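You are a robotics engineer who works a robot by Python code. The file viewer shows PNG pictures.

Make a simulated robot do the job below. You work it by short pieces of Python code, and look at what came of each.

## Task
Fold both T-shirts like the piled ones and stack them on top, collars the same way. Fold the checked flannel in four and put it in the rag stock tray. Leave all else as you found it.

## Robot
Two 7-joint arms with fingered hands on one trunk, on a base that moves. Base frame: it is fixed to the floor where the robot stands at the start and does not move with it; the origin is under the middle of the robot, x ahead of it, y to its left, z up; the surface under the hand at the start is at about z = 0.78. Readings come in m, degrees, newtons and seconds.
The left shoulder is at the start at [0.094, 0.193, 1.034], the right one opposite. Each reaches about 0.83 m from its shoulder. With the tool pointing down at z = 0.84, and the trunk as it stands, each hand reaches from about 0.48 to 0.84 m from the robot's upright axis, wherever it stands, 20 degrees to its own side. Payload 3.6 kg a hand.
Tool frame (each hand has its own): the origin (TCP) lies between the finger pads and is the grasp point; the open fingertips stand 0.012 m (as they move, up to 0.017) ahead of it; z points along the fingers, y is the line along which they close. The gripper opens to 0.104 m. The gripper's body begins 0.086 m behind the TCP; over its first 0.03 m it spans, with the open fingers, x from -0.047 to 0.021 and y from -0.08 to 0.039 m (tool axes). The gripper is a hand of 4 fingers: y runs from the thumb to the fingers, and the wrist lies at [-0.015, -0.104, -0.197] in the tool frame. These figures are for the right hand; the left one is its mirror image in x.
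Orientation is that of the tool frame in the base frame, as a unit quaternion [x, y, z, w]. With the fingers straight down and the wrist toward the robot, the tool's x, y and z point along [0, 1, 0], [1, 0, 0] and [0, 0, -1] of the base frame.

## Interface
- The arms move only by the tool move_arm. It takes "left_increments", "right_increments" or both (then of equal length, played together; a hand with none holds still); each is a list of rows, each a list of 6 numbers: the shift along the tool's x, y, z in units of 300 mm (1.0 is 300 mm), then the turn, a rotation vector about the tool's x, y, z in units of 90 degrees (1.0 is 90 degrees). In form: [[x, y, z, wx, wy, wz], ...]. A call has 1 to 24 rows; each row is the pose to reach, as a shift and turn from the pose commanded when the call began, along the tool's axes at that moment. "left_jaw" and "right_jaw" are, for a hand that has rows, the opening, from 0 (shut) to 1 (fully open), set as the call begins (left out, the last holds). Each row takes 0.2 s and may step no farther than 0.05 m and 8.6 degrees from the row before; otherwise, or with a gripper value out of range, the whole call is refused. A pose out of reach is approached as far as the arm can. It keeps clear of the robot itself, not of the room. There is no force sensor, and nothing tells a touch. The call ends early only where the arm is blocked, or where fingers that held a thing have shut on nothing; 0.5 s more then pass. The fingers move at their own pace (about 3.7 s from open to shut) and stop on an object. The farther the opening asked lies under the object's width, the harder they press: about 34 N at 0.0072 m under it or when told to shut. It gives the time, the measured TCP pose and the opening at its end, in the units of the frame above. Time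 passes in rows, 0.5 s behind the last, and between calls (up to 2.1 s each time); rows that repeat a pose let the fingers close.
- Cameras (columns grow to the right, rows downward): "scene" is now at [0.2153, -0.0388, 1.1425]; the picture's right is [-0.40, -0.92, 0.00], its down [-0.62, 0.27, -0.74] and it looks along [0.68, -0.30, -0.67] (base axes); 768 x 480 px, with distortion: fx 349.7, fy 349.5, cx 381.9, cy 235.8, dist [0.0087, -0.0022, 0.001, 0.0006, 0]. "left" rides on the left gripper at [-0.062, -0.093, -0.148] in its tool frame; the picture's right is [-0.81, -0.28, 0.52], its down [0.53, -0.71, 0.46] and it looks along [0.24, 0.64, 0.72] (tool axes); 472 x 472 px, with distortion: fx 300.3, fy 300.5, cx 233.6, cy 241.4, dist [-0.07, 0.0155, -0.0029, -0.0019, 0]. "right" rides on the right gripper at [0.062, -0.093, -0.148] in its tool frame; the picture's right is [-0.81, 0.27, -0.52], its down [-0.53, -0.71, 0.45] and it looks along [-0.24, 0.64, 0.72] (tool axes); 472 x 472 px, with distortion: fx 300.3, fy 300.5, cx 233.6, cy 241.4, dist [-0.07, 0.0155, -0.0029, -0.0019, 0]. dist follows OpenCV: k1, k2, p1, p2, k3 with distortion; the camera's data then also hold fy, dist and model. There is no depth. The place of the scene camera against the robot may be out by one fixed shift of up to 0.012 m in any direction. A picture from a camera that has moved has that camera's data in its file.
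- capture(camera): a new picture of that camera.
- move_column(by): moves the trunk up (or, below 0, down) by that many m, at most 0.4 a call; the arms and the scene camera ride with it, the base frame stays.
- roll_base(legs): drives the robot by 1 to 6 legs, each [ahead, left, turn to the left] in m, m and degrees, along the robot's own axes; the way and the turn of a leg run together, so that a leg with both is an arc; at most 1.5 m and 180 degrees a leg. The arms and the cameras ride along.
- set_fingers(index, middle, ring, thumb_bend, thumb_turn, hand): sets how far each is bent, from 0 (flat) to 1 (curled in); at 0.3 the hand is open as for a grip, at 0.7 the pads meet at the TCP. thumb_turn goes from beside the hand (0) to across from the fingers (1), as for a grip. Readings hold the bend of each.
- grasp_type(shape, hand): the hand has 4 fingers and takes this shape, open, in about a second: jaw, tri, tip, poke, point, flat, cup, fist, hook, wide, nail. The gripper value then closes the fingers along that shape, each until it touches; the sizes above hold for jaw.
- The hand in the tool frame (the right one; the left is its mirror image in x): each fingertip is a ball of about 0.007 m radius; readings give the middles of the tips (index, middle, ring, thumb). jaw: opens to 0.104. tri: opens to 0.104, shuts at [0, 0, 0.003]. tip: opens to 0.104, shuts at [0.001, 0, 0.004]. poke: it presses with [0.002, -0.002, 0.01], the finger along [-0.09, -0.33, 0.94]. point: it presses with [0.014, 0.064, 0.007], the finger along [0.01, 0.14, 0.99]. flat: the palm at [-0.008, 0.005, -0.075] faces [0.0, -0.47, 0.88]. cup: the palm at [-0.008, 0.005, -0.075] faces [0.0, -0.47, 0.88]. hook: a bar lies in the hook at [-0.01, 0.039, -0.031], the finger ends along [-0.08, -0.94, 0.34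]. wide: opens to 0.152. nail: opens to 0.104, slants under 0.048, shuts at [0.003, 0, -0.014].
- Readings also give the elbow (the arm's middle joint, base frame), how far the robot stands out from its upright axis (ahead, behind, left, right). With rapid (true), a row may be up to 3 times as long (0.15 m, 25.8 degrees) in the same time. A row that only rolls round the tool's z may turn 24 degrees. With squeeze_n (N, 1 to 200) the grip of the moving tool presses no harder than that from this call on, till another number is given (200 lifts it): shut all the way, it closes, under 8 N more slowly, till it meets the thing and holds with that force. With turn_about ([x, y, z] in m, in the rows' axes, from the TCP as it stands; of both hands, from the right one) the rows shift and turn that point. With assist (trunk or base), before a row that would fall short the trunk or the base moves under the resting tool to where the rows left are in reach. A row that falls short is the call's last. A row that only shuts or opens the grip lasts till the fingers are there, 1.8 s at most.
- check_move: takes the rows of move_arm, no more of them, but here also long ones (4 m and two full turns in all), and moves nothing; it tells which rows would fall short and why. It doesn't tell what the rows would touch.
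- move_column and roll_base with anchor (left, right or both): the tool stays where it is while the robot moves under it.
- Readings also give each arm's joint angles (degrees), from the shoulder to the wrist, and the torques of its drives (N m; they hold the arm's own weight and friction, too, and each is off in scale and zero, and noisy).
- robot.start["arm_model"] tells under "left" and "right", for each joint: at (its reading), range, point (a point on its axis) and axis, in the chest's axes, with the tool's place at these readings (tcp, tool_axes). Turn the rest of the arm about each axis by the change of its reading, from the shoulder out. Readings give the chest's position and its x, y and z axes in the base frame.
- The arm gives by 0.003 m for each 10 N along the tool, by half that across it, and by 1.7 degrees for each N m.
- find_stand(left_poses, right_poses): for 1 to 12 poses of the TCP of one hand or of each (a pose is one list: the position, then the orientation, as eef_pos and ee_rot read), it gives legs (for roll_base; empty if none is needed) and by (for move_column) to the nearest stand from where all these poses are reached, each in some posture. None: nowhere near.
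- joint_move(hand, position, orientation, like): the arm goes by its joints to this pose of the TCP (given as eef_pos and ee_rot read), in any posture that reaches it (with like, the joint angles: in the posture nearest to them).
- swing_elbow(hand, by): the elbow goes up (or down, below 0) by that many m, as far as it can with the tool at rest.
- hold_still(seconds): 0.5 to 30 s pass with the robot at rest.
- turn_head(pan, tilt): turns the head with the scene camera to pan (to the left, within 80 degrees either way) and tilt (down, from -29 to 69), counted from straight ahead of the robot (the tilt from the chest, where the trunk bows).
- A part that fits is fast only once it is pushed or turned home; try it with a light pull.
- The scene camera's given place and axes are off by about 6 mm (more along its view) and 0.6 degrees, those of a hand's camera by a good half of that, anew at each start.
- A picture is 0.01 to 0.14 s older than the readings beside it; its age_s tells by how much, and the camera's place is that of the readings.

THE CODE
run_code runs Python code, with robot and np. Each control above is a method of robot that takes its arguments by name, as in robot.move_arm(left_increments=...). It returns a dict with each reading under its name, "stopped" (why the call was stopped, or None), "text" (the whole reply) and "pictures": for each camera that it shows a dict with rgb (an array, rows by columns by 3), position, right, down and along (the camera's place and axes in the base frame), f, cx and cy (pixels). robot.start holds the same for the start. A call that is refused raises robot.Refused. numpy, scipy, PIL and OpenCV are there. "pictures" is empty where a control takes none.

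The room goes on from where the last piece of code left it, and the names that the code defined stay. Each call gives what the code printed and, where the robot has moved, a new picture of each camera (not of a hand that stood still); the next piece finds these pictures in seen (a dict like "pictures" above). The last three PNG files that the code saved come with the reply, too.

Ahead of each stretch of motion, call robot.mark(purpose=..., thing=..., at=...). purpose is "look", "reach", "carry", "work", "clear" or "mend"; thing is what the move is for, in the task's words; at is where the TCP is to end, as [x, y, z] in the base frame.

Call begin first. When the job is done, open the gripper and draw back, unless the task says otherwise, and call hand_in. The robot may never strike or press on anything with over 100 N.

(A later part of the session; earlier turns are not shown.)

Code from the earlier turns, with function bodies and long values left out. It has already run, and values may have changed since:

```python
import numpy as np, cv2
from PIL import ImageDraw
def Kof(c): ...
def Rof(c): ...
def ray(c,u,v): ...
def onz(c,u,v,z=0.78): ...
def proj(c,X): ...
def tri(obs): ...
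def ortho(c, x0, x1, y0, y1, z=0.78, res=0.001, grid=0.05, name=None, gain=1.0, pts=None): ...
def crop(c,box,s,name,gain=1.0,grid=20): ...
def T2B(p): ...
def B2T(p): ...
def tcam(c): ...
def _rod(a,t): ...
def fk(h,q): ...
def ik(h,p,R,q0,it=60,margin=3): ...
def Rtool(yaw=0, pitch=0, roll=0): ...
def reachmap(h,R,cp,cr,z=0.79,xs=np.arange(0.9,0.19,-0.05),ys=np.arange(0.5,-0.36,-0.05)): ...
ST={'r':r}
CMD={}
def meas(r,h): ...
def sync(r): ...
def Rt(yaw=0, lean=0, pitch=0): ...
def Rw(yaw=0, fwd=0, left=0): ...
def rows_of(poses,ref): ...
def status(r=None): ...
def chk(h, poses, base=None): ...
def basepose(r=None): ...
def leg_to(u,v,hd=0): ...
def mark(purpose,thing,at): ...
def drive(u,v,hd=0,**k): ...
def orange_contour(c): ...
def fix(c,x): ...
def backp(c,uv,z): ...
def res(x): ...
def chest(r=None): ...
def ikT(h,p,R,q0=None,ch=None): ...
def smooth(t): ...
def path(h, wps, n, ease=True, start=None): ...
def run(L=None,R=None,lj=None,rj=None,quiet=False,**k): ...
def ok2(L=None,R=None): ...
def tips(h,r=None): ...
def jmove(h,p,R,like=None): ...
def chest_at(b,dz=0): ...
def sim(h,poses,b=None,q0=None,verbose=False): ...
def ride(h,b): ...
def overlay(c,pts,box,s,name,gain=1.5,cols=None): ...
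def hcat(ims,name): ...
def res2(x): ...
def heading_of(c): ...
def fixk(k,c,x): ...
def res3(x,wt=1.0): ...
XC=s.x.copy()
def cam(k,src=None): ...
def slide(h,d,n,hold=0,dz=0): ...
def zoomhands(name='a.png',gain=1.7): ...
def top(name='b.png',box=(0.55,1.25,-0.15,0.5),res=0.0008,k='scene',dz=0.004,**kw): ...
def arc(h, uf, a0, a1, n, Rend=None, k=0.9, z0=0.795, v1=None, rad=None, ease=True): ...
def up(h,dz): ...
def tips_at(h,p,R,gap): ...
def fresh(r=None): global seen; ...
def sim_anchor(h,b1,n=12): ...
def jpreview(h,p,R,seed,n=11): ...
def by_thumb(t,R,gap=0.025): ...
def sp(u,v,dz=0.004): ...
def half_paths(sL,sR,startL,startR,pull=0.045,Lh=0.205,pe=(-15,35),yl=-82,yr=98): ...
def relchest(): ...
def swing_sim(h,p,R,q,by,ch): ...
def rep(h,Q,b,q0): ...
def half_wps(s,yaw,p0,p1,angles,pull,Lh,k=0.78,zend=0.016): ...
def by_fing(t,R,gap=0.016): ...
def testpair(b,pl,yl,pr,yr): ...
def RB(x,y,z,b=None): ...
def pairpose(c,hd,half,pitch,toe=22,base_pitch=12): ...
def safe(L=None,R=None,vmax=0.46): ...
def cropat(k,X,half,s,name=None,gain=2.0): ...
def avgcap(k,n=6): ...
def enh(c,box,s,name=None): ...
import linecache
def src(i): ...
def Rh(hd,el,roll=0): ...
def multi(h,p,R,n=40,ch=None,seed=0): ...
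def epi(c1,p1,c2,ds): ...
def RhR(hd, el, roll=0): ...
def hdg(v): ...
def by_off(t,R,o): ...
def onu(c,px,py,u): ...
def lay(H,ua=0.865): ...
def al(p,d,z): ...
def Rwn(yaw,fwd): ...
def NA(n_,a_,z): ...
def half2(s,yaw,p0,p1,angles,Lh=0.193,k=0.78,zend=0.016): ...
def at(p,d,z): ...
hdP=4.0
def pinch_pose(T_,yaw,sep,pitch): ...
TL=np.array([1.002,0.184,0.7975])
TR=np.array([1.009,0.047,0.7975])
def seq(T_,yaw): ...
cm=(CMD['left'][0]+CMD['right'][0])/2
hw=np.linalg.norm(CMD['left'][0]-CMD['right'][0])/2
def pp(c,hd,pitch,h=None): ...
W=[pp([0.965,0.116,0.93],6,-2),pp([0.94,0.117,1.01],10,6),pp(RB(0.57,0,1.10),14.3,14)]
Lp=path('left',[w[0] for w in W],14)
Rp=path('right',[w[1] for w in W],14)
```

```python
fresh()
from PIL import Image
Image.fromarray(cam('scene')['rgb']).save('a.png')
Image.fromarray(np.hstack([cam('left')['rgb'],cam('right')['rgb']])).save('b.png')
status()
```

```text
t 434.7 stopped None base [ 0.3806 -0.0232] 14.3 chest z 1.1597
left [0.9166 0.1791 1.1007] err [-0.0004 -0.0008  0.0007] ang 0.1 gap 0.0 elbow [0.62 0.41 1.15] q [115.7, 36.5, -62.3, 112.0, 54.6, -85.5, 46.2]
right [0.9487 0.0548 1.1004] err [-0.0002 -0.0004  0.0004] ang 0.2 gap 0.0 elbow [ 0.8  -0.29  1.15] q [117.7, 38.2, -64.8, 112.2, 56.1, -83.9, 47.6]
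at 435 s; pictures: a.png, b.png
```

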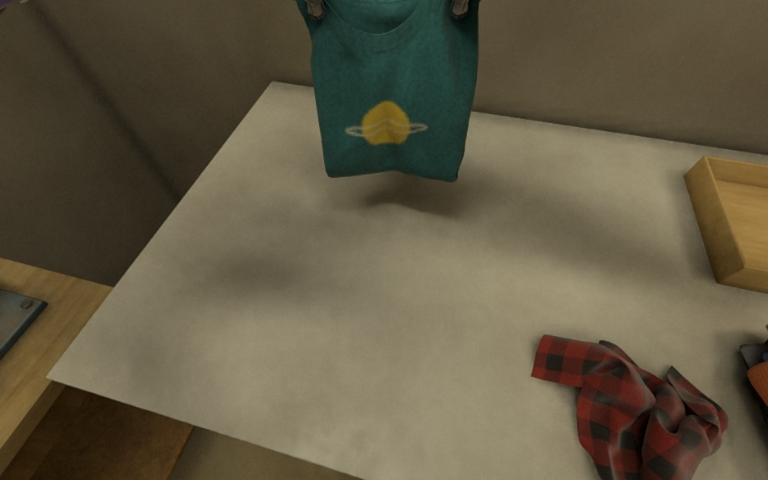

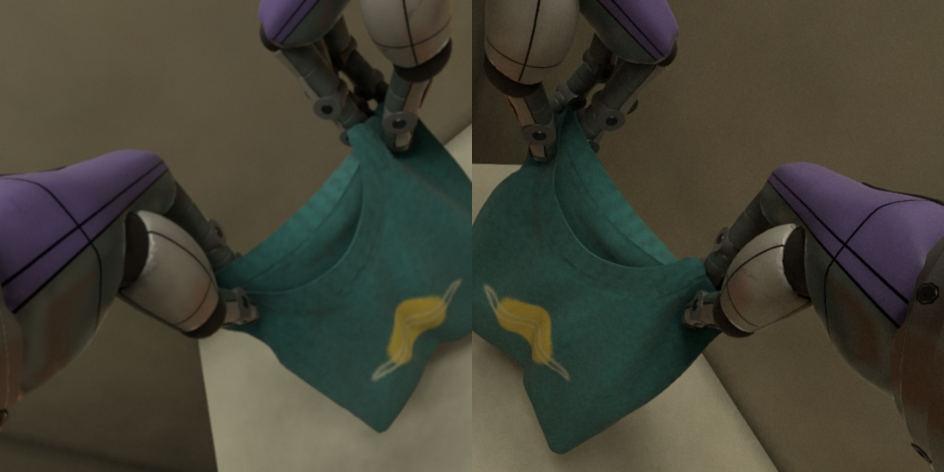

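```python
b=(0.085,-0.488,1.5)
c=RB(0.57,0,1.10,b); print(c)
mark('carry','teal T-shirt',ride('right',b)[0])
drive(*b)
for h in ('left','right'): print(CMD[h][0])
r=robot.turn_head(pan=0,tilt=42); ST['r']=r
```

```text
[ 0.6548 -0.4731  1.1   ]
t 439.8 stopped None base [ 0.0887 -0.494 ] 1.5 chest z 1.1598
left [ 0.6565 -0.4169  1.1005] err [0. 0. 0.] ang 0.0 gap 0.0 elbow [ 0.42 -0.13  1.15] q [115.7, 36.5, -62.3, 112.0, 54.6, -85.5, 46.3]
right [ 0.6596 -0.5452  1.1003] err [0. 0. 0.] ang 0.0 gap 0.0 elbow [ 0.43 -0.85  1.15] q [117.7, 38.2, -64.8, 112.2, 56.1, -83.8, 47.6]
[ 0.6565 -0.4169  1.1005]
[ 0.6596 -0.5452  1.1003]
at 441 s; pictures: scene, right, left
```

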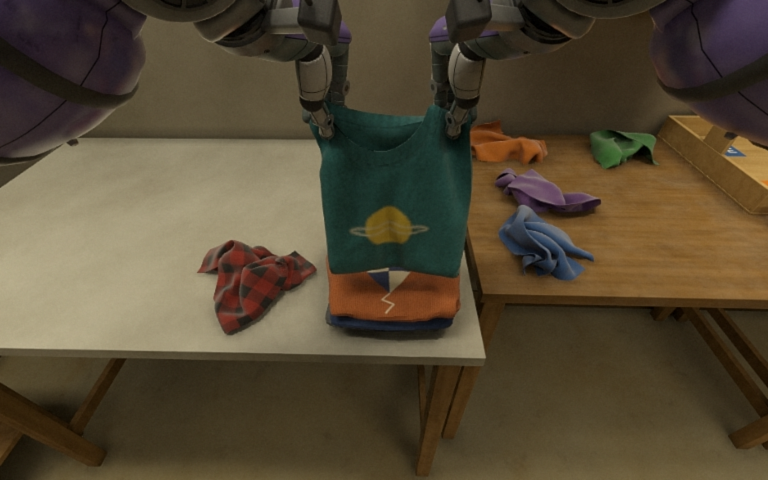

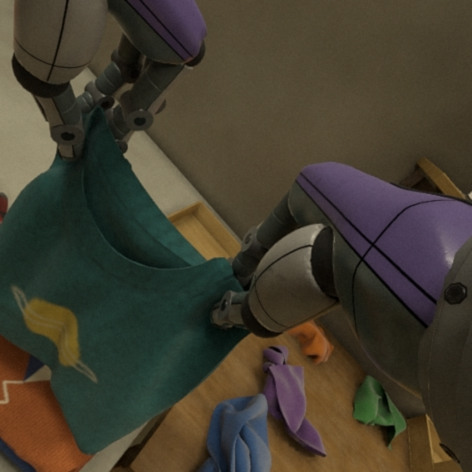

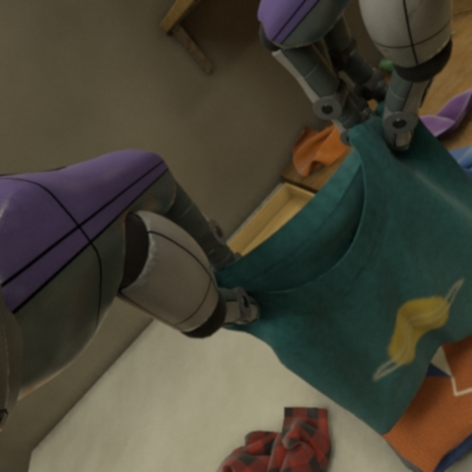

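```python
crop(cam('scene'),(290,90,510,350),4,'a.png',gain=1.6)
crop(cam('left'),(240,240,472,472),4,'b.png',gain=1.8)
crop(cam('right'),(0,240,232,472),4,'c.png',gain=1.8)
print(cam('scene')['position'])
```

```text
[ 0.2937 -0.4837  1.2673]
at 441 s; pictures: a.png, b.png, c.png
```

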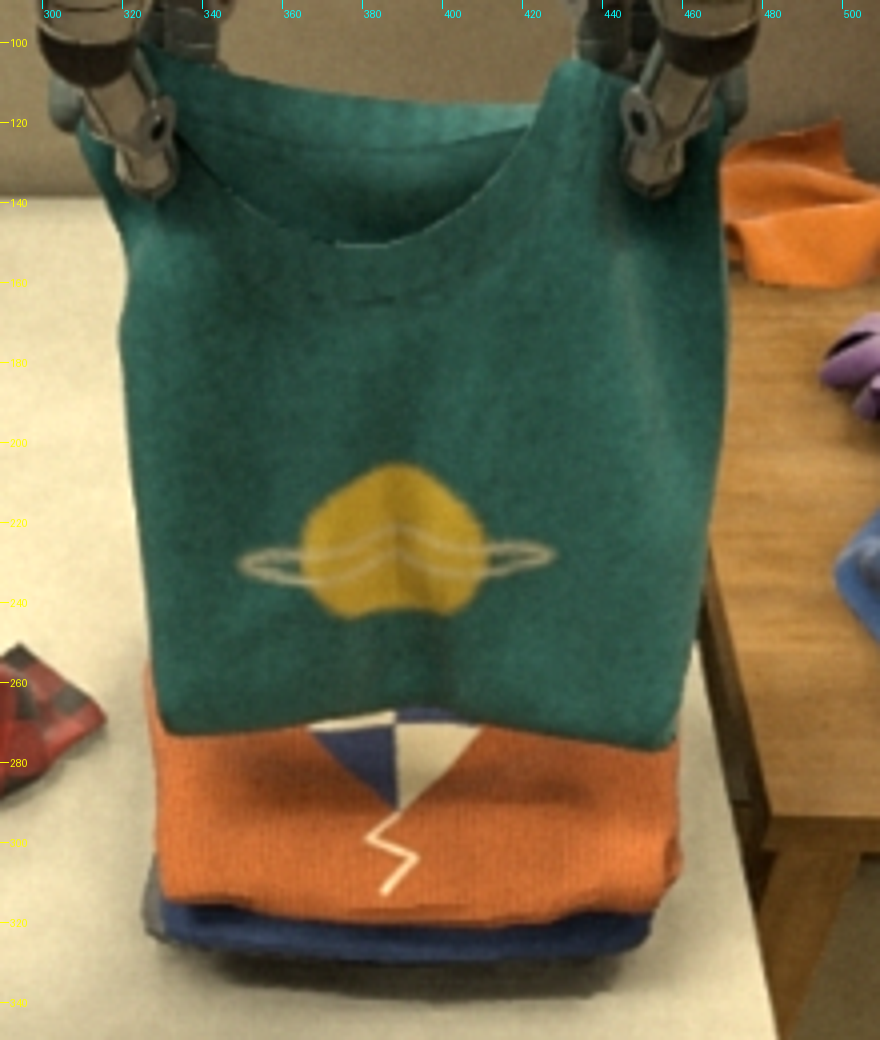

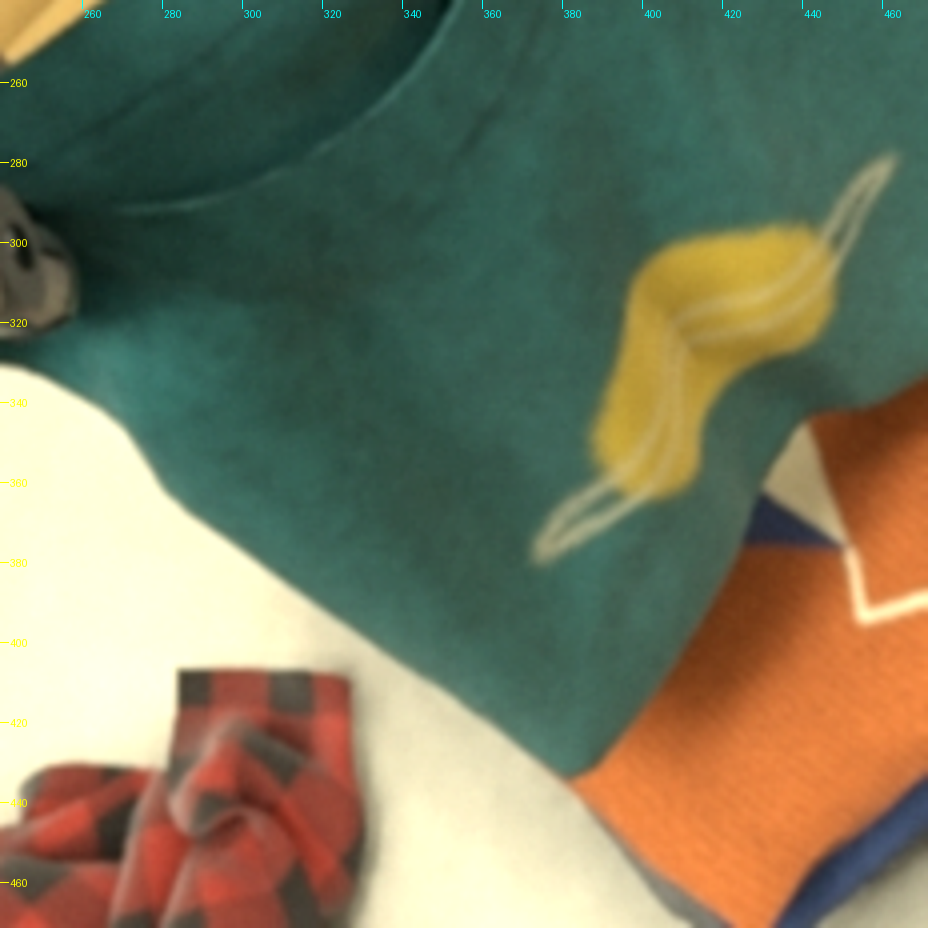

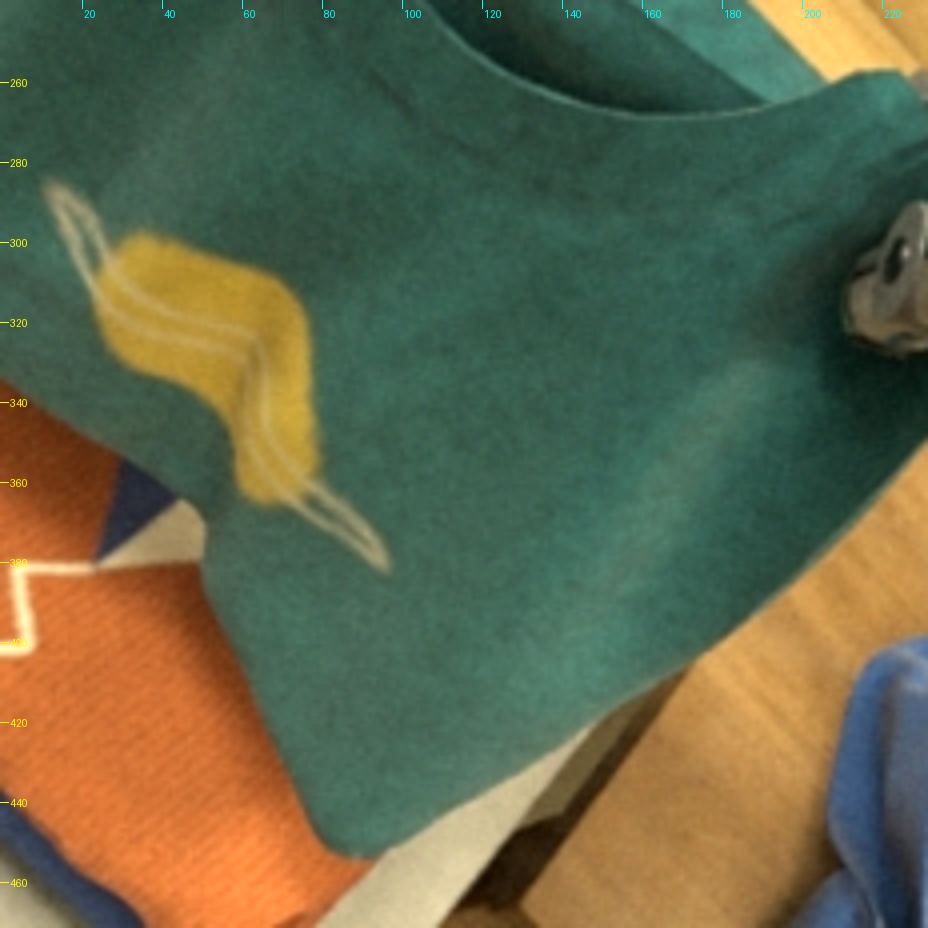

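```python
S,Lc,Rc=cam('scene'),cam('left'),cam('right')
print('BL',tri([(S,331,272),(Lc,383,433)]))
print('BR',tri([(S,455,276),(Rc,87,453)]))
print('Bmid',tri([(S,388,266.5),(Lc,441,344),(Rc,47,365)]))
print('ring mid',tri([(S,389,224),(Lc,409,322),(Rc,64,324)]))
print('kite bottom',tri([(S,389,292),(Lc,451,376),(Rc,23,381)]))
print('string',tri([(S,381,298.5),(Lc,455,394.5),(Rc,3,382)]))
for n,(x,y) in dict(oL=(330,313),oM=(395,319),oR=(452,317),oR2=(459,306),bL=(331,324),bM=(395,329),bR=(450,326)).items():
    print(n,onz(S,x,y,0.828 if n[0]=='o' else 0.808).round(3))
for i in range(len(HIST) if 'HIST' in globals() else 0): pass
```

```text
BL (array([ 0.619 , -0.4008,  0.8971]), [0.0004, 0.0004])
BR (array([ 0.6091, -0.5729,  0.9042]), [0.0004, 0.0004])
Bmid (array([ 0.6327, -0.489 ,  0.8987]), [0.0081, 0.0063, 0.0019])
ring mid (array([ 0.6319, -0.4815,  0.9772]), [0.0008, 0.0006, 0.0013])
kite bottom (array([ 0.6272, -0.4836,  0.844 ]), [0.0005, 0.0002, 0.0005])
string (array([ 0.614 , -0.4719,  0.8446]), [0.0007, 0.0004, 0.0011])
oL [ 0.599 -0.395  0.828]
oM [ 0.59  -0.492  0.828]
oR [ 0.596 -0.577  0.828]
oR2 [ 0.615 -0.59   0.828]
bL [ 0.593 -0.395  0.808]
bM [ 0.586 -0.493  0.808]
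bR [ 0.593 -0.576  0.808]
at 441 s; pictures: none, as the robot has not moved
```

```python
ks=sorted([int(k[4:]) for k in linecache.cache if k.startswith('code') and k[4:].isdigit()])
def lay(prof,v0=-0.480,hd=1.8,h=None): return [pp([u,v0+(u-0.65)*0.03,z],hd,p,h) for u,z,p in prof]
prof=[(0.645,1.07,13),(0.645,1.045,11),(0.69,1.02,6),(0.74,0.975,0),(0.775,0.92,-8),(0.79,0.872,-14),(0.85,0.865,-8),(0.88,0.90,0)]
W=lay(prof)
for bu in (0.089,0.13,0.17):
    print(bu)
    for i,h in enumerate(('left','right')):
        Q=path(h,[w[i] for w in W],24)
        rep(h,Q,(bu,-0.494,1.5),ST['r'][h+'_joint angles'])
print(hw)
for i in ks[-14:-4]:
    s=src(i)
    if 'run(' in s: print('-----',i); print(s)
```

```text
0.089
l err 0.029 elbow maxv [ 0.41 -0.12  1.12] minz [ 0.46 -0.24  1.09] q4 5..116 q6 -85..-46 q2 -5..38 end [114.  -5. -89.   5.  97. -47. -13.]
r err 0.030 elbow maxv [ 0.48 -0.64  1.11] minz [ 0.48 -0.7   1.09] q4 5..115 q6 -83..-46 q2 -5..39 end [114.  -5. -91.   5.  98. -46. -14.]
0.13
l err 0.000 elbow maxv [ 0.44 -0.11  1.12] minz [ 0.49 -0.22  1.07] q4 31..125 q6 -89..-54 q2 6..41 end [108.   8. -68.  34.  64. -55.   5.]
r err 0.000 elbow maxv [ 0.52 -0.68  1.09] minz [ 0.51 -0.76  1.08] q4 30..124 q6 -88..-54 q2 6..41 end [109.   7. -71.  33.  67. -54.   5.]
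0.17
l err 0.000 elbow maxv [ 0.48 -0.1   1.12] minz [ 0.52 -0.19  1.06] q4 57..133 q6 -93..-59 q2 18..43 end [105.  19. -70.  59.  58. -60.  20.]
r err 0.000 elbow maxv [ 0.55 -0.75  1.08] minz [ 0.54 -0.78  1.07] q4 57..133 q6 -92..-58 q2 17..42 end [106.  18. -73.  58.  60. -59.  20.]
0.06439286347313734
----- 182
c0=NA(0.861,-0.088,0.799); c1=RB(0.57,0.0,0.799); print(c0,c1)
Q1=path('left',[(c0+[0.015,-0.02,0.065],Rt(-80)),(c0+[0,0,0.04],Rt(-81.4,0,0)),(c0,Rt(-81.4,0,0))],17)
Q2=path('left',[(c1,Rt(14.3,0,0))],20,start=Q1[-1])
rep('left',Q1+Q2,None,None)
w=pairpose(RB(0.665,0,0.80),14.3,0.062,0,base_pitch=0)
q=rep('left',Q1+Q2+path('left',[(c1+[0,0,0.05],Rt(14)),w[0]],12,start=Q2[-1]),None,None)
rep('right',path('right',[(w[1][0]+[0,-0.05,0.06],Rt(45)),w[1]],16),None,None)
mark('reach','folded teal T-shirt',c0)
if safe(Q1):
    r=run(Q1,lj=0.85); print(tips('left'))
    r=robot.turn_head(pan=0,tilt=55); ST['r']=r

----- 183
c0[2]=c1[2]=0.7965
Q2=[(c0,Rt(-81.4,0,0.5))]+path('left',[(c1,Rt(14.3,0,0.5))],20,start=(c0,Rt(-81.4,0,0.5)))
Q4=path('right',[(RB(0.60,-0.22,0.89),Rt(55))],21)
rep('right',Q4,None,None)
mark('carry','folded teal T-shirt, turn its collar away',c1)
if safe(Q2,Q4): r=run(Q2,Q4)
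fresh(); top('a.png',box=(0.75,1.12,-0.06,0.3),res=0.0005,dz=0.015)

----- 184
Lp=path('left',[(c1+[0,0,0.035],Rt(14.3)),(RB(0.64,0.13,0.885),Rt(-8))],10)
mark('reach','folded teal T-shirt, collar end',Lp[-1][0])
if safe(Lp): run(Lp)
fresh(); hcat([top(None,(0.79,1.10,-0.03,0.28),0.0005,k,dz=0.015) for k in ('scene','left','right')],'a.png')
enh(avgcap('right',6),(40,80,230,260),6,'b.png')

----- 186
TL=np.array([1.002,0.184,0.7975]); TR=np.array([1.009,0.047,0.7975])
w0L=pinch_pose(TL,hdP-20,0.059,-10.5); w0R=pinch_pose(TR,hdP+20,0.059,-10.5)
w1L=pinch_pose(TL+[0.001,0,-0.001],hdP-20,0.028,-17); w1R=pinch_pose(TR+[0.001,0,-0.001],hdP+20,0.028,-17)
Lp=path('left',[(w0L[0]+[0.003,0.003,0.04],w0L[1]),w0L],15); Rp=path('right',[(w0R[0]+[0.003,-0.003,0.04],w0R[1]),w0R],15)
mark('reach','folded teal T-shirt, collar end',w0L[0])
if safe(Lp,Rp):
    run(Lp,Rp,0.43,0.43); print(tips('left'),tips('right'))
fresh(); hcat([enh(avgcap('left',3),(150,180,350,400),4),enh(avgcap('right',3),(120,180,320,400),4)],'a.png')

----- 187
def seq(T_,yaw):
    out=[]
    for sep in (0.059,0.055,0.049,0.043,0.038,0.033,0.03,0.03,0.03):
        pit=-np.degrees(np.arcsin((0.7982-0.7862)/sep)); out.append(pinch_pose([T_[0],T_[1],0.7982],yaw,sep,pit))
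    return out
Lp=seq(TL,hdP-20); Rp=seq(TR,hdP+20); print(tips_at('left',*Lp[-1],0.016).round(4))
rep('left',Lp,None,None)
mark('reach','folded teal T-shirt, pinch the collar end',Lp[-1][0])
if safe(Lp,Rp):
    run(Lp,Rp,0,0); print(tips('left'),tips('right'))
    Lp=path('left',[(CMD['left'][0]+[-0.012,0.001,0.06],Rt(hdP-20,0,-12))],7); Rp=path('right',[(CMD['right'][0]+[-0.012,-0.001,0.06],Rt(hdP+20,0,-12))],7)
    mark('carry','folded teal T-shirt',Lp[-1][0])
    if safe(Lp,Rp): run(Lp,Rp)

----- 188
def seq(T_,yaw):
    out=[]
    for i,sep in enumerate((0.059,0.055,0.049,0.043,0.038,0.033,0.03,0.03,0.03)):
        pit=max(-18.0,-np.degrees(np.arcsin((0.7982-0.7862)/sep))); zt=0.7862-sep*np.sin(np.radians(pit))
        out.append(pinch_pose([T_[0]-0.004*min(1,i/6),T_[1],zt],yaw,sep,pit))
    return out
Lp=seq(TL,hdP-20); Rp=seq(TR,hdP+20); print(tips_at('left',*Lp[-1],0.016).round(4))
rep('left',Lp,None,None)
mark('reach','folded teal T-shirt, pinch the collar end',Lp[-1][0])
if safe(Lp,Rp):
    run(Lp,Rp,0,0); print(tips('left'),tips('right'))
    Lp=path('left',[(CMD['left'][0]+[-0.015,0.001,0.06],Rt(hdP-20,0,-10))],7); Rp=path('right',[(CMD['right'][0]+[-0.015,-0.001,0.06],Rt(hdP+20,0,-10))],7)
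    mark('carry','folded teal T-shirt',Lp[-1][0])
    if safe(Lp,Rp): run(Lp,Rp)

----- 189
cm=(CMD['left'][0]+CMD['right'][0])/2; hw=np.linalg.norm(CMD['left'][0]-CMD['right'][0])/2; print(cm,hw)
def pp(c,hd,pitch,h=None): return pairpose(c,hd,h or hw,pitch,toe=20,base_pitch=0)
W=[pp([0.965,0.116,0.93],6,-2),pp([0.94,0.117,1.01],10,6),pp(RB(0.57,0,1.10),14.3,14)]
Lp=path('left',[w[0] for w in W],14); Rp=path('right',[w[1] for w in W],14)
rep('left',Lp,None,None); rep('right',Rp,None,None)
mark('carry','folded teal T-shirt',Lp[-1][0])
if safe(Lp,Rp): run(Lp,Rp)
at 441 s; pictures: none, as the robot has not moved
```

```python
mark('carry','folded teal T-shirt onto the pile',[0.79,-0.54,0.872])
drive(0.15,-0.494,1.5,anchor='both')
prof=[(0.643,1.07,13),(0.643,1.045,11),(0.685,1.022,6),(0.715,1.0,3)]
W=lay(prof,h=hw+0.002)
Lp=path('left',[w[0] for w in W],13); Rp=path('right',[w[1] for w in W],13)
if safe(Lp,Rp): run(Lp,Rp)
fresh(); crop(cam('scene'),(270,130,530,420),3,'a.png',gain=1.6)
```

```text
t 443.0 stopped None base [ 0.1511 -0.4948] 1.4 chest z 1.1598
left [ 0.6556 -0.4162  1.1008] err [0. 0. 0.] ang 0.0 gap 0.0 elbow [ 0.47 -0.11  1.15] q [115.3, 39.6, -60.0, 125.3, 56.6, -92.4, 54.1]
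right [ 0.6588 -0.5452  1.0999] err [0. 0. 0.] ang 0.0 gap 0.0 elbow [ 0.49 -0.86  1.16] q [117.5, 41.1, -62.6, 125.4, 57.7, -90.7, 55.8]
t 446.2 stopped None base [ 0.1512 -0.4949] 1.4 chest z 1.1591
left [ 0.7137 -0.4118  0.9998] err [ 0.0008 -0.0001 -0.0002] ang 0.1 gap 0.0 elbow [ 0.48 -0.12  1.1 ] q [106.6, 37.0, -65.7, 108.8, 55.3, -82.0, 45.7]
right [ 0.7176 -0.5444  0.9996] err [ 0.0005 -0.     -0.0004] ang 0.2 gap 0.0 elbow [ 0.49 -0.85  1.11] q [108.4, 38.1, -68.0, 108.7, 56.7, -79.7, 45.9]
at 446 s; pictures: scene, right, left, a.png
```

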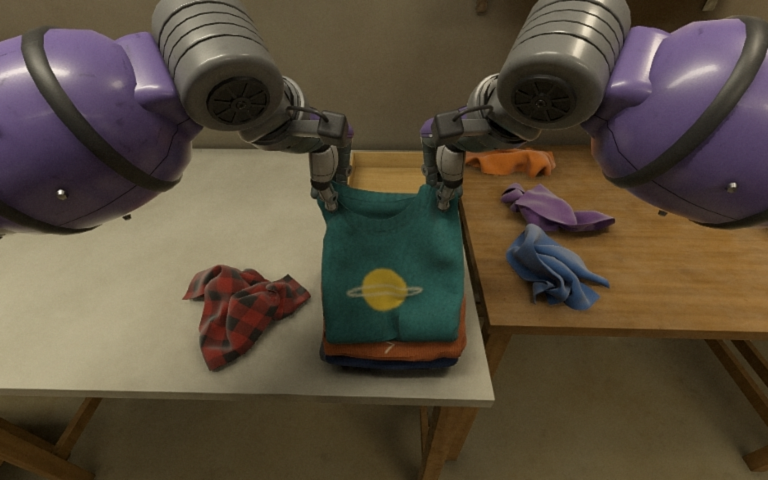

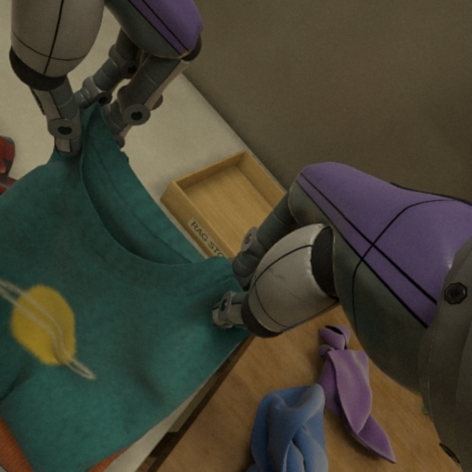

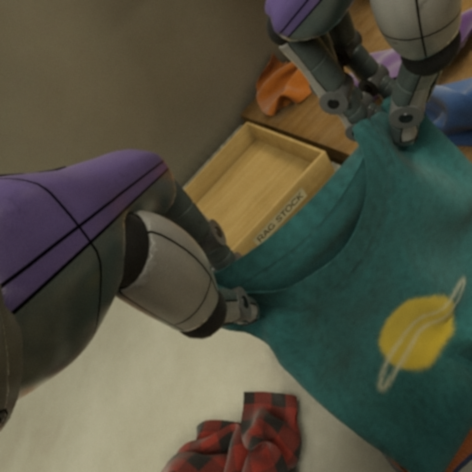

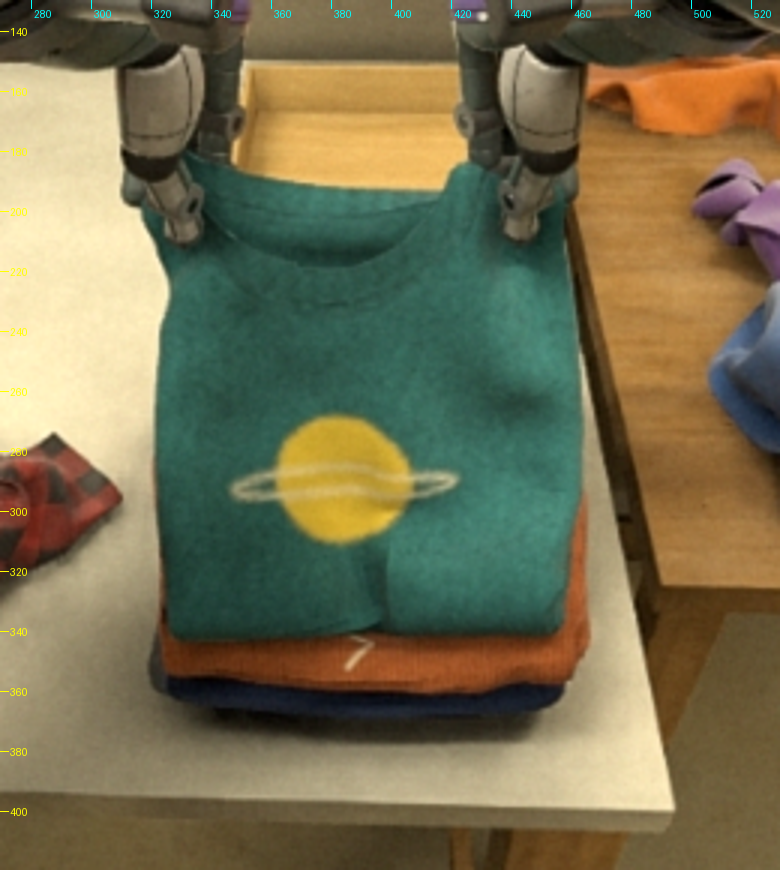

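```python
S=cam('scene'); print([onz(S,x,y,0.85).round(3) for x,y in ((326,341),(395,340),(457,339))])
prof=[(0.752,0.962,-3),(0.782,0.915,-10),(0.796,0.870,-17)]
W=lay(prof,v0=-0.482,h=hw+0.003)
Lp=path('left',[w[0] for w in W],10); Rp=path('right',[w[1] for w in W],10)
if safe(Lp,Rp): run(Lp,Rp)
fresh(); crop(cam('scene'),(270,160,530,420),3,'a.png',gain=1.6)
```

```text
[array([ 0.6 , -0.4 ,  0.85]), array([ 0.603, -0.492,  0.85 ]), array([ 0.607, -0.574,  0.85 ])]
t 449.6 stopped None base [ 0.1512 -0.4949] 1.4 chest z 1.1595
left [ 0.7946 -0.41    0.8697] err [ 0.0007  0.0003 -0.0003] ang 0.3 gap 0.0 elbow [ 0.51 -0.22  1.07] q [102.0, 18.7, -67.4, 60.1, 65.7, -73.7, 19.2]
right [ 0.7987 -0.5449  0.8698] err [ 0.0006  0.0001 -0.0002] ang 0.4 gap 0.0 elbow [ 0.53 -0.75  1.08] q [103.6, 19.5, -70.9, 59.8, 68.9, -72.0, 18.9]
at 450 s; pictures: scene, right, left, a.png
```

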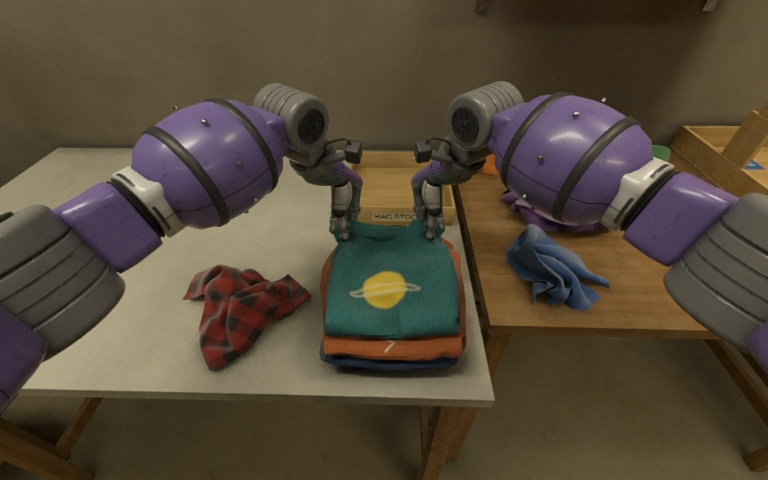

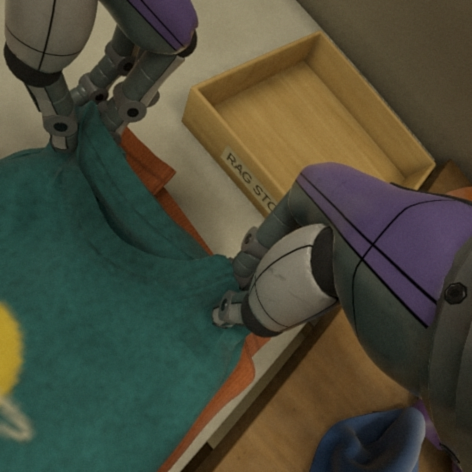

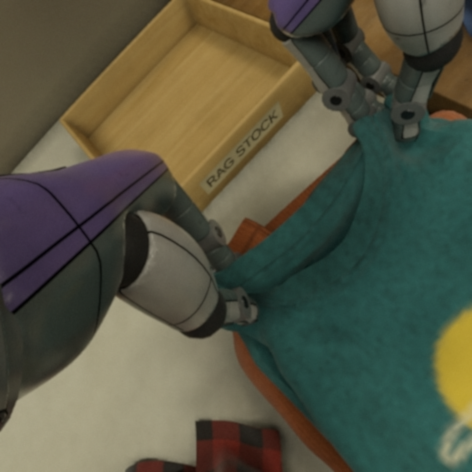

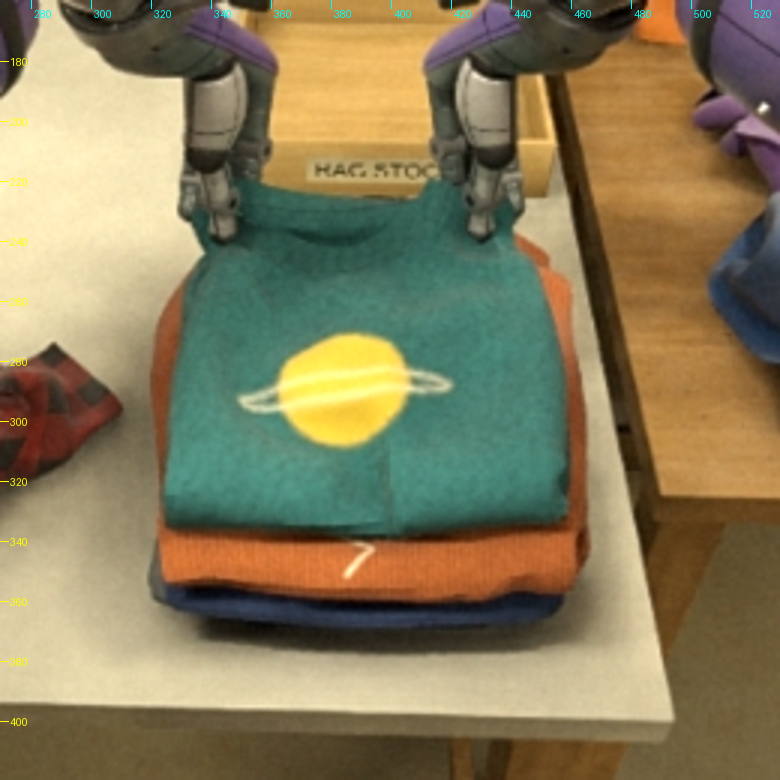

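```python
W=lay([(0.815,0.866,-14)],v0=-0.482,h=hw+0.009)
Lp=path('left',[w[0] for w in W],8,ease=False); Rp=path('right',[w[1] for w in W],8,ease=False)
mark('clear','teal T-shirt on the pile',[0.89,-0.56,0.91])
if safe(Lp,Rp): run(Lp,Rp,0.36,0.36)
print(tips('left'),tips('right'))
fresh(); crop(cam('scene'),(270,160,530,420),3,'a.png',gain=1.6)
```

```text
t 451.7 stopped None base [ 0.1512 -0.4949] 1.4 chest z 1.1595
left [ 0.814  -0.403   0.8656] err [ 0.0013  0.0007 -0.0004] ang 0.3 gap 0.0377 elbow [ 0.51 -0.22  1.07] q [102.1, 17.3, -67.0, 55.4, 64.6, -70.5, 15.9]
right [ 0.8178 -0.5507  0.8659] err [ 0.0004 -0.0003 -0.0001] ang 0.3 gap 0.0389 elbow [ 0.53 -0.75  1.08] q [103.6, 18.3, -70.4, 55.4, 68.0, -68.9, 15.6]
[[ 0.8352 -0.4165  0.8562]
 [ 0.8398 -0.4008  0.8547]
 [ 0.8461 -0.3853  0.8577]
 [ 0.7897 -0.3954  0.8684]] [[ 0.838  -0.5351  0.8568]
 [ 0.8441 -0.5516  0.8556]
 [ 0.8508 -0.5661  0.8577]
 [ 0.793  -0.5608  0.8691]]
at 452 s; pictures: scene, right, left, a.png
```

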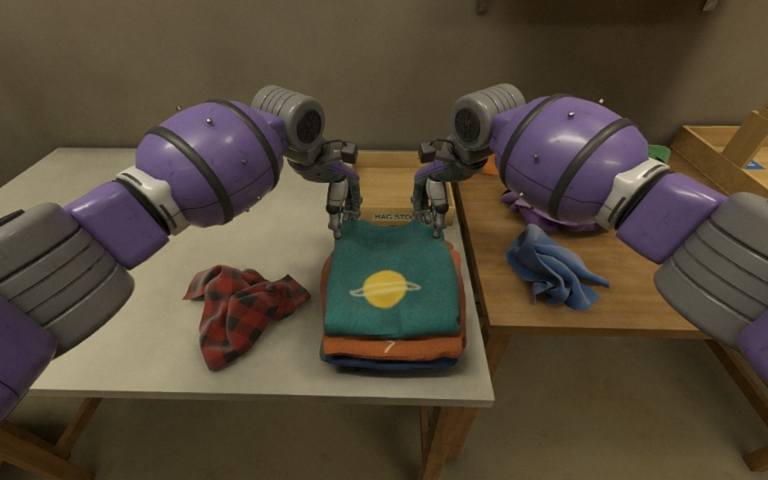

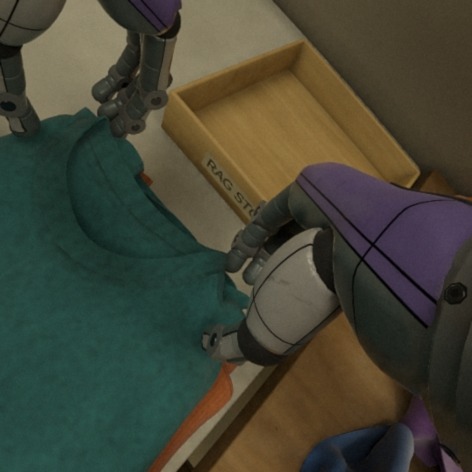

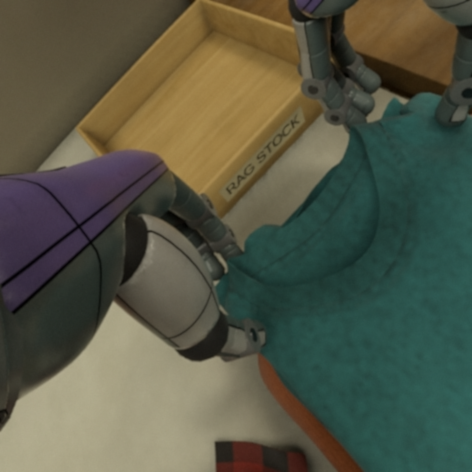

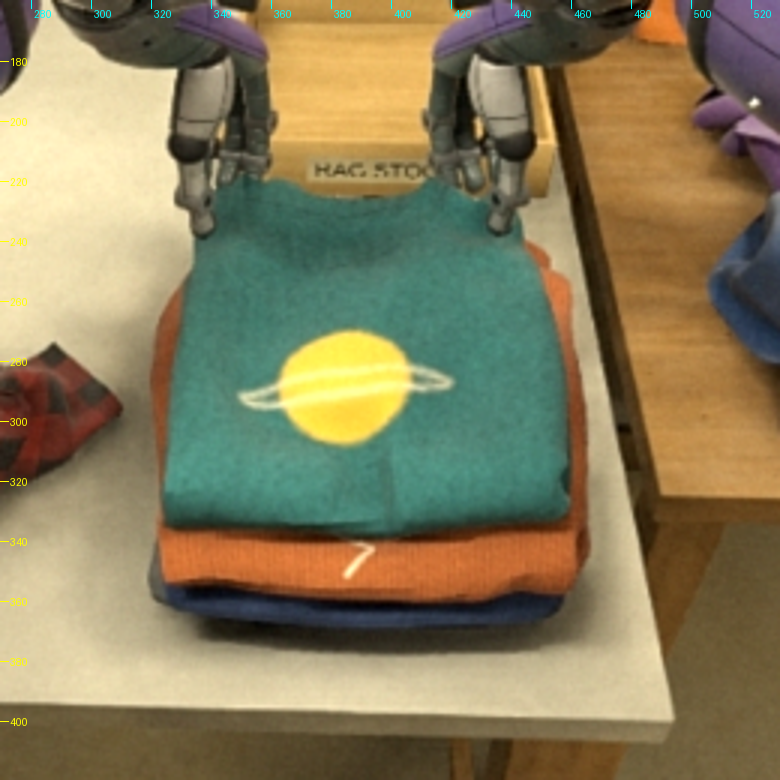

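```python
W=[pp([0.845,-0.476,0.868],1.8,-10,hw+0.014),pp([0.865,-0.476,0.90],1.8,-3,hw+0.022),pp([0.84,-0.476,0.99],1.8,5,hw+0.04)]
Lp=path('left',[w[0] for w in W],11); Rp=path('right',[w[1] for w in W],11)
mark('clear','teal T-shirt on the pile',Rp[-1][0])
if safe(Lp,Rp): run(Lp,Rp)
fresh(); crop(cam('scene'),(170,160,530,420),3,'a.png',gain=1.6)
hcat([top(None,(0.54,0.92,-0.66,-0.32),0.0006,k,dz=0.075) for k in ('scene','left','right')],'b.png')
```

```text
t 454.6 stopped None base [ 0.1512 -0.4949] 1.4 chest z 1.1603
left [ 0.8376 -0.3708  0.9906] err [0.0009 0.0009 0.0006] ang 0.2 gap 0.0377 elbow [ 0.5  -0.16  1.11] q [108.1, 29.2, -65.0, 76.4, 57.4, -68.1, 23.6]
right [ 0.844  -0.581   0.9899] err [ 0.0007 -0.0007 -0.0001] ang 0.2 gap 0.0389 elbow [ 0.51 -0.81  1.12] q [110.0, 30.2, -68.4, 75.9, 60.1, -66.0, 23.5]
at 455 s; pictures: scene, right, left, a.png, b.png
```

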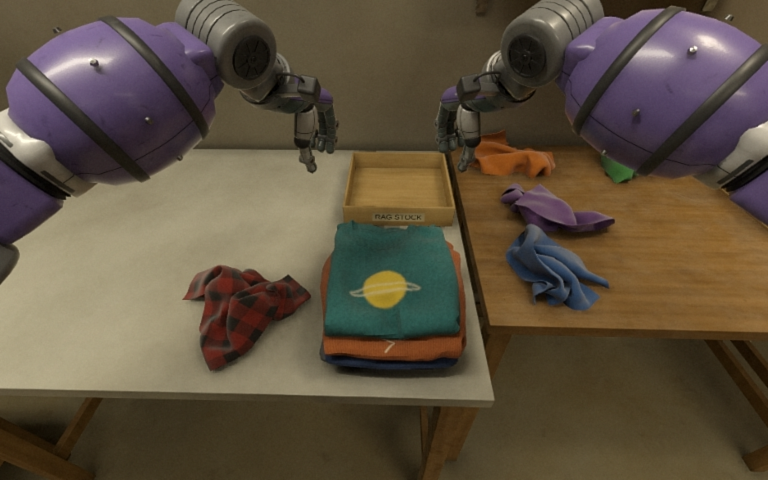

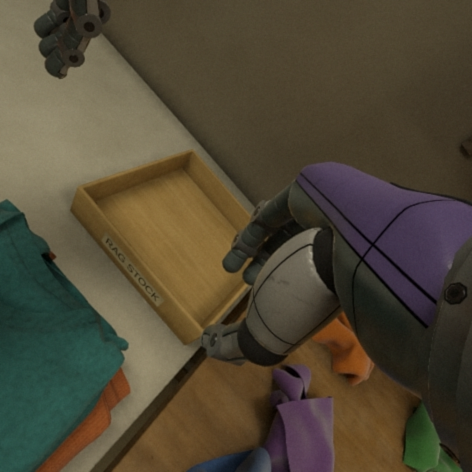

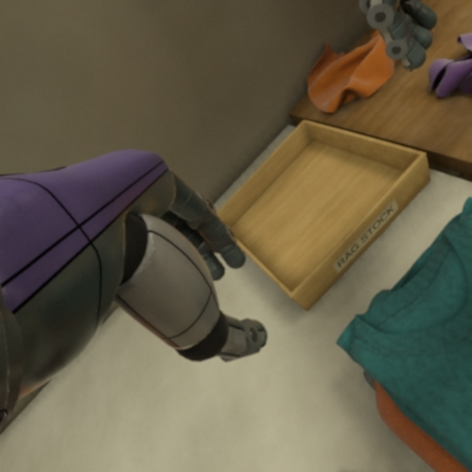

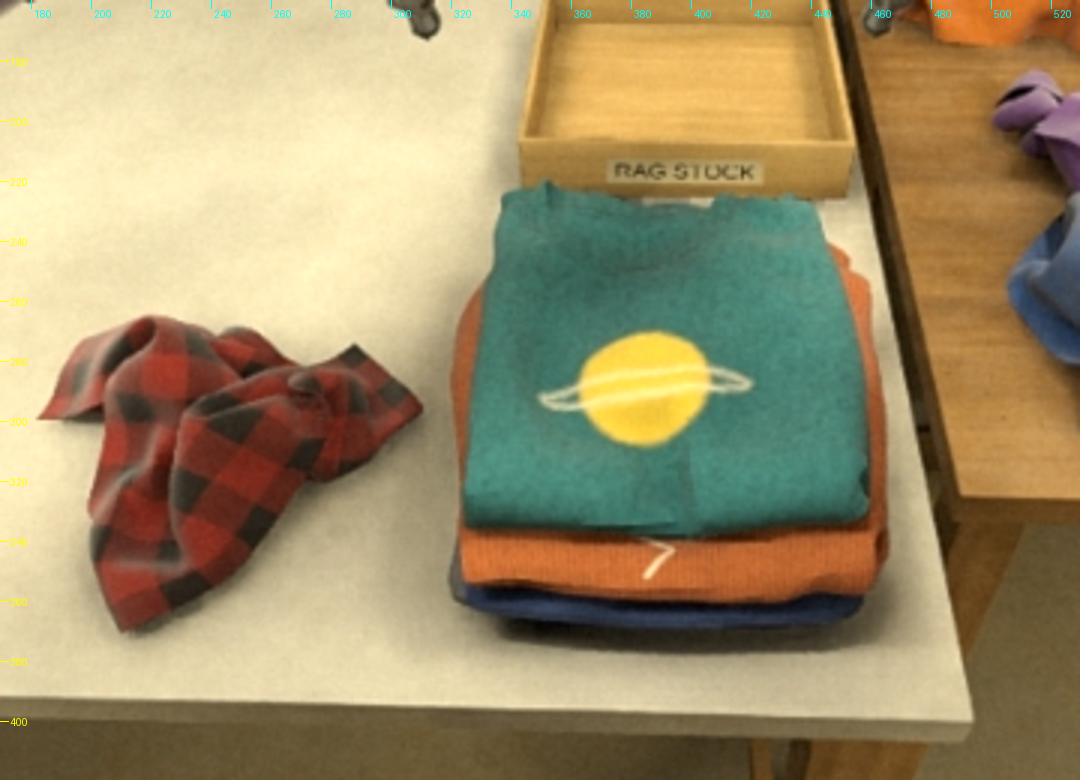

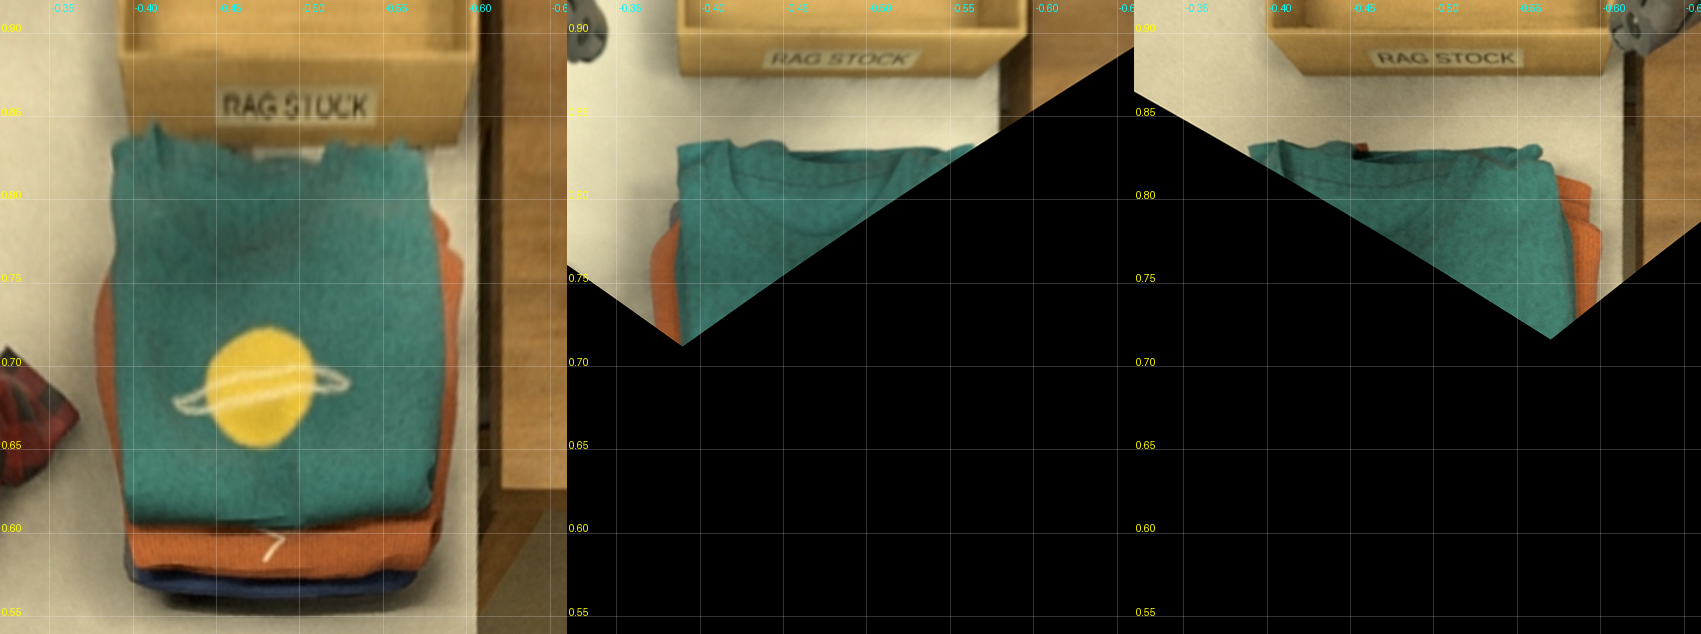

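```python
F0=avgcap('scene',10); F0['_hd']=basepose()[2]; F0=fixk('scene',F0,XC)
def enr(c,box,s,name=None,gain=2.3):
    a=np.asarray(c['rgb'],np.float32)[box[1]:box[3],box[0]:box[2]]
    a=cv2.resize(a,None,fx=s,fy=s,interpolation=cv2.INTER_CUBIC)
    bl=cv2.GaussianBlur(a,(0,0),1.2*s); a=a+0.9*(a-bl)
    o=(255*np.clip(a*gain/255,0,1)**0.85).astype(np.uint8); im=Image.fromarray(o); dr=ImageDraw.Draw(im)
    for u in range((box[0]//10+1)*10,box[2],10):
        x=(u-box[0]+.5)*s; dr.line([(x,0),(x,6)],fill=(0,0,255))
        if u%20==0: dr.text((x+2,8),str(u),fill=(0,0,255))
    for v in range((box[1]//10+1)*10,box[3],10):
        x=(v-box[1]+.5)*s; dr.line([(0,x),(6,x)],fill=(0,0,255))
        if v%20==0: dr.text((8,x-5),str(v),fill=(0,0,255))
    if name: im.save(name)
    return im
enr(F0,(170,250,325,385),7,'a.png')
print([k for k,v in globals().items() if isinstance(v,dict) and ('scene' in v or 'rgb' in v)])
```

```text
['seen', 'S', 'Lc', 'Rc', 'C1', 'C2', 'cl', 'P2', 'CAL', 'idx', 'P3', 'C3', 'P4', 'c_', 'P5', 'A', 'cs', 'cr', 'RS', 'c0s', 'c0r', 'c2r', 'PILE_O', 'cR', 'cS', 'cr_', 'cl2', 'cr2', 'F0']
at 455 s; pictures: a.png
```

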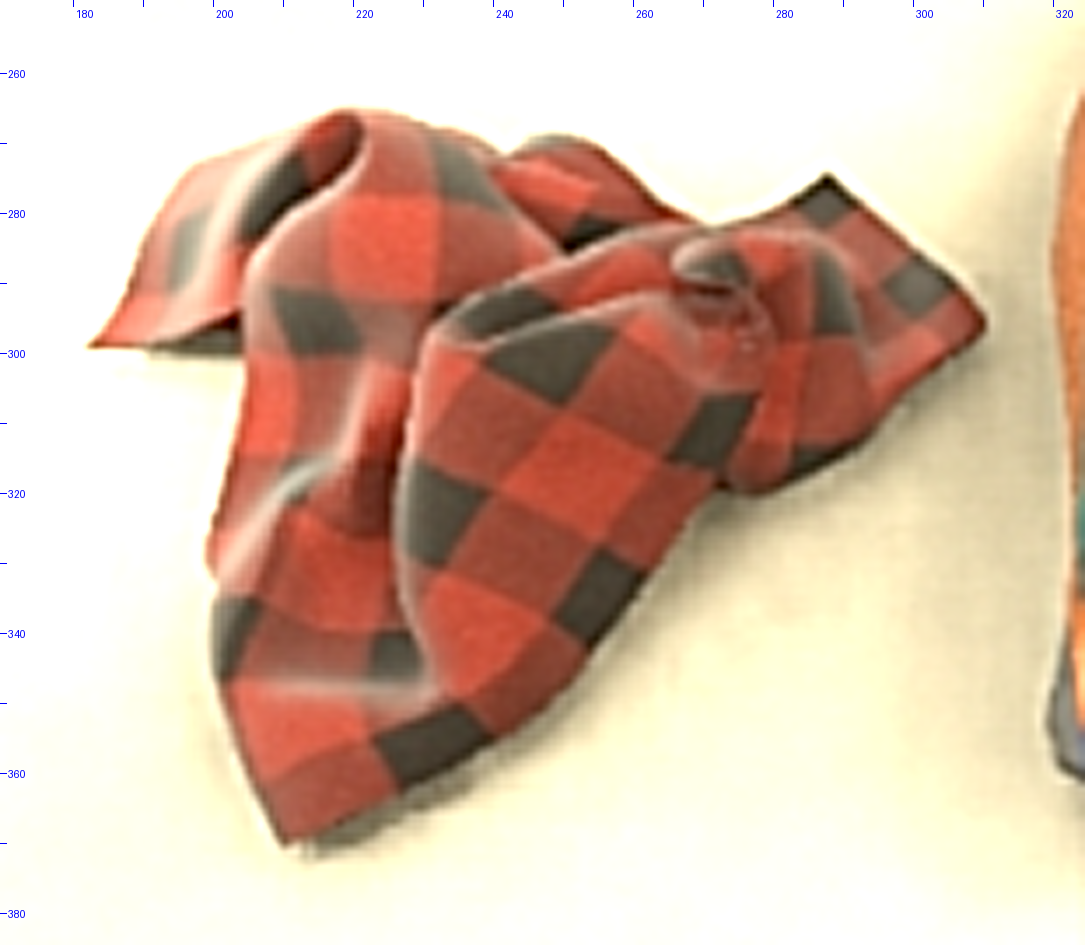

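```python
for n,(x,y) in dict(A=(182,299),C=(288,275),Cf=(310,296),B=(210,370)).items(): print(n,onz(F0,x,y,0.785).round(3))
b=(0.15,-0.21,0)
pL=(np.array([0.70,-0.10,0.93]),Rt(-35,0,0)); pR=(np.array([0.74,-0.34,0.94]),Rt(15,0,0))
for h,t in (('left',pL),('right',pR)):
    st=ride(h,b); print(st[0]); rep(h,path(h,[t],10,start=st),b,ST['r'][h+'_joint angles'])
mark('reach','checked flannel',pR[0])
drive(*b)
r=robot.turn_head(pan=0,tilt=50); ST['r']=r
F1=avgcap('scene',10); F1['_hd']=basepose()[2]; F1=fixk('scene',F1,XC)
uv=proj(F1,[0.69,-0.24,0.8])[0].astype(int); print(uv)
enr(F1,(uv[0]-85,uv[1]-65,uv[0]+85,uv[1]+65),7,'a.png',gain=1.9)
```

```text
A [ 0.713 -0.129  0.785]
C [ 0.77  -0.298  0.785]
Cf [ 0.724 -0.347  0.785]
B [ 0.589 -0.226  0.785]
[ 0.8383 -0.1035  0.99  ]
l err 0.000 elbow maxv [0.44 0.19 1.07] minz [0.44 0.19 1.07] q4 78..107 q6 -68..-67 q2 30..47 end [ 97.  47. -65. 108.  64. -68.  22.]
[ 0.8398 -0.3123  0.99  ]
r err 0.000 elbow maxv [ 0.5  -0.54  1.11] minz [ 0.46 -0.6   1.09] q4 77..102 q6 -72..-66 q2 30..43 end [103.  44. -70. 103.  55. -73.  43.]
t 457.7 stopped None base [ 0.1502 -0.2083] 0.0 chest z 1.1604
left [ 0.8378 -0.1034  0.9903] err [0. 0. 0.] ang 0.0 gap 0.0377 elbow [0.5  0.11 1.11] q [108.1, 29.2, -65.0, 76.3, 57.5, -68.1, 23.5]
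right [ 0.8394 -0.3132  0.9896] err [0. 0. 0.] ang 0.0 gap 0.0389 elbow [ 0.5  -0.53  1.11] q [110.0, 30.1, -68.4, 75.8, 60.1, -66.0, 23.4]
[406 249]
at 459 s; pictures: scene, right, left, a.png
```

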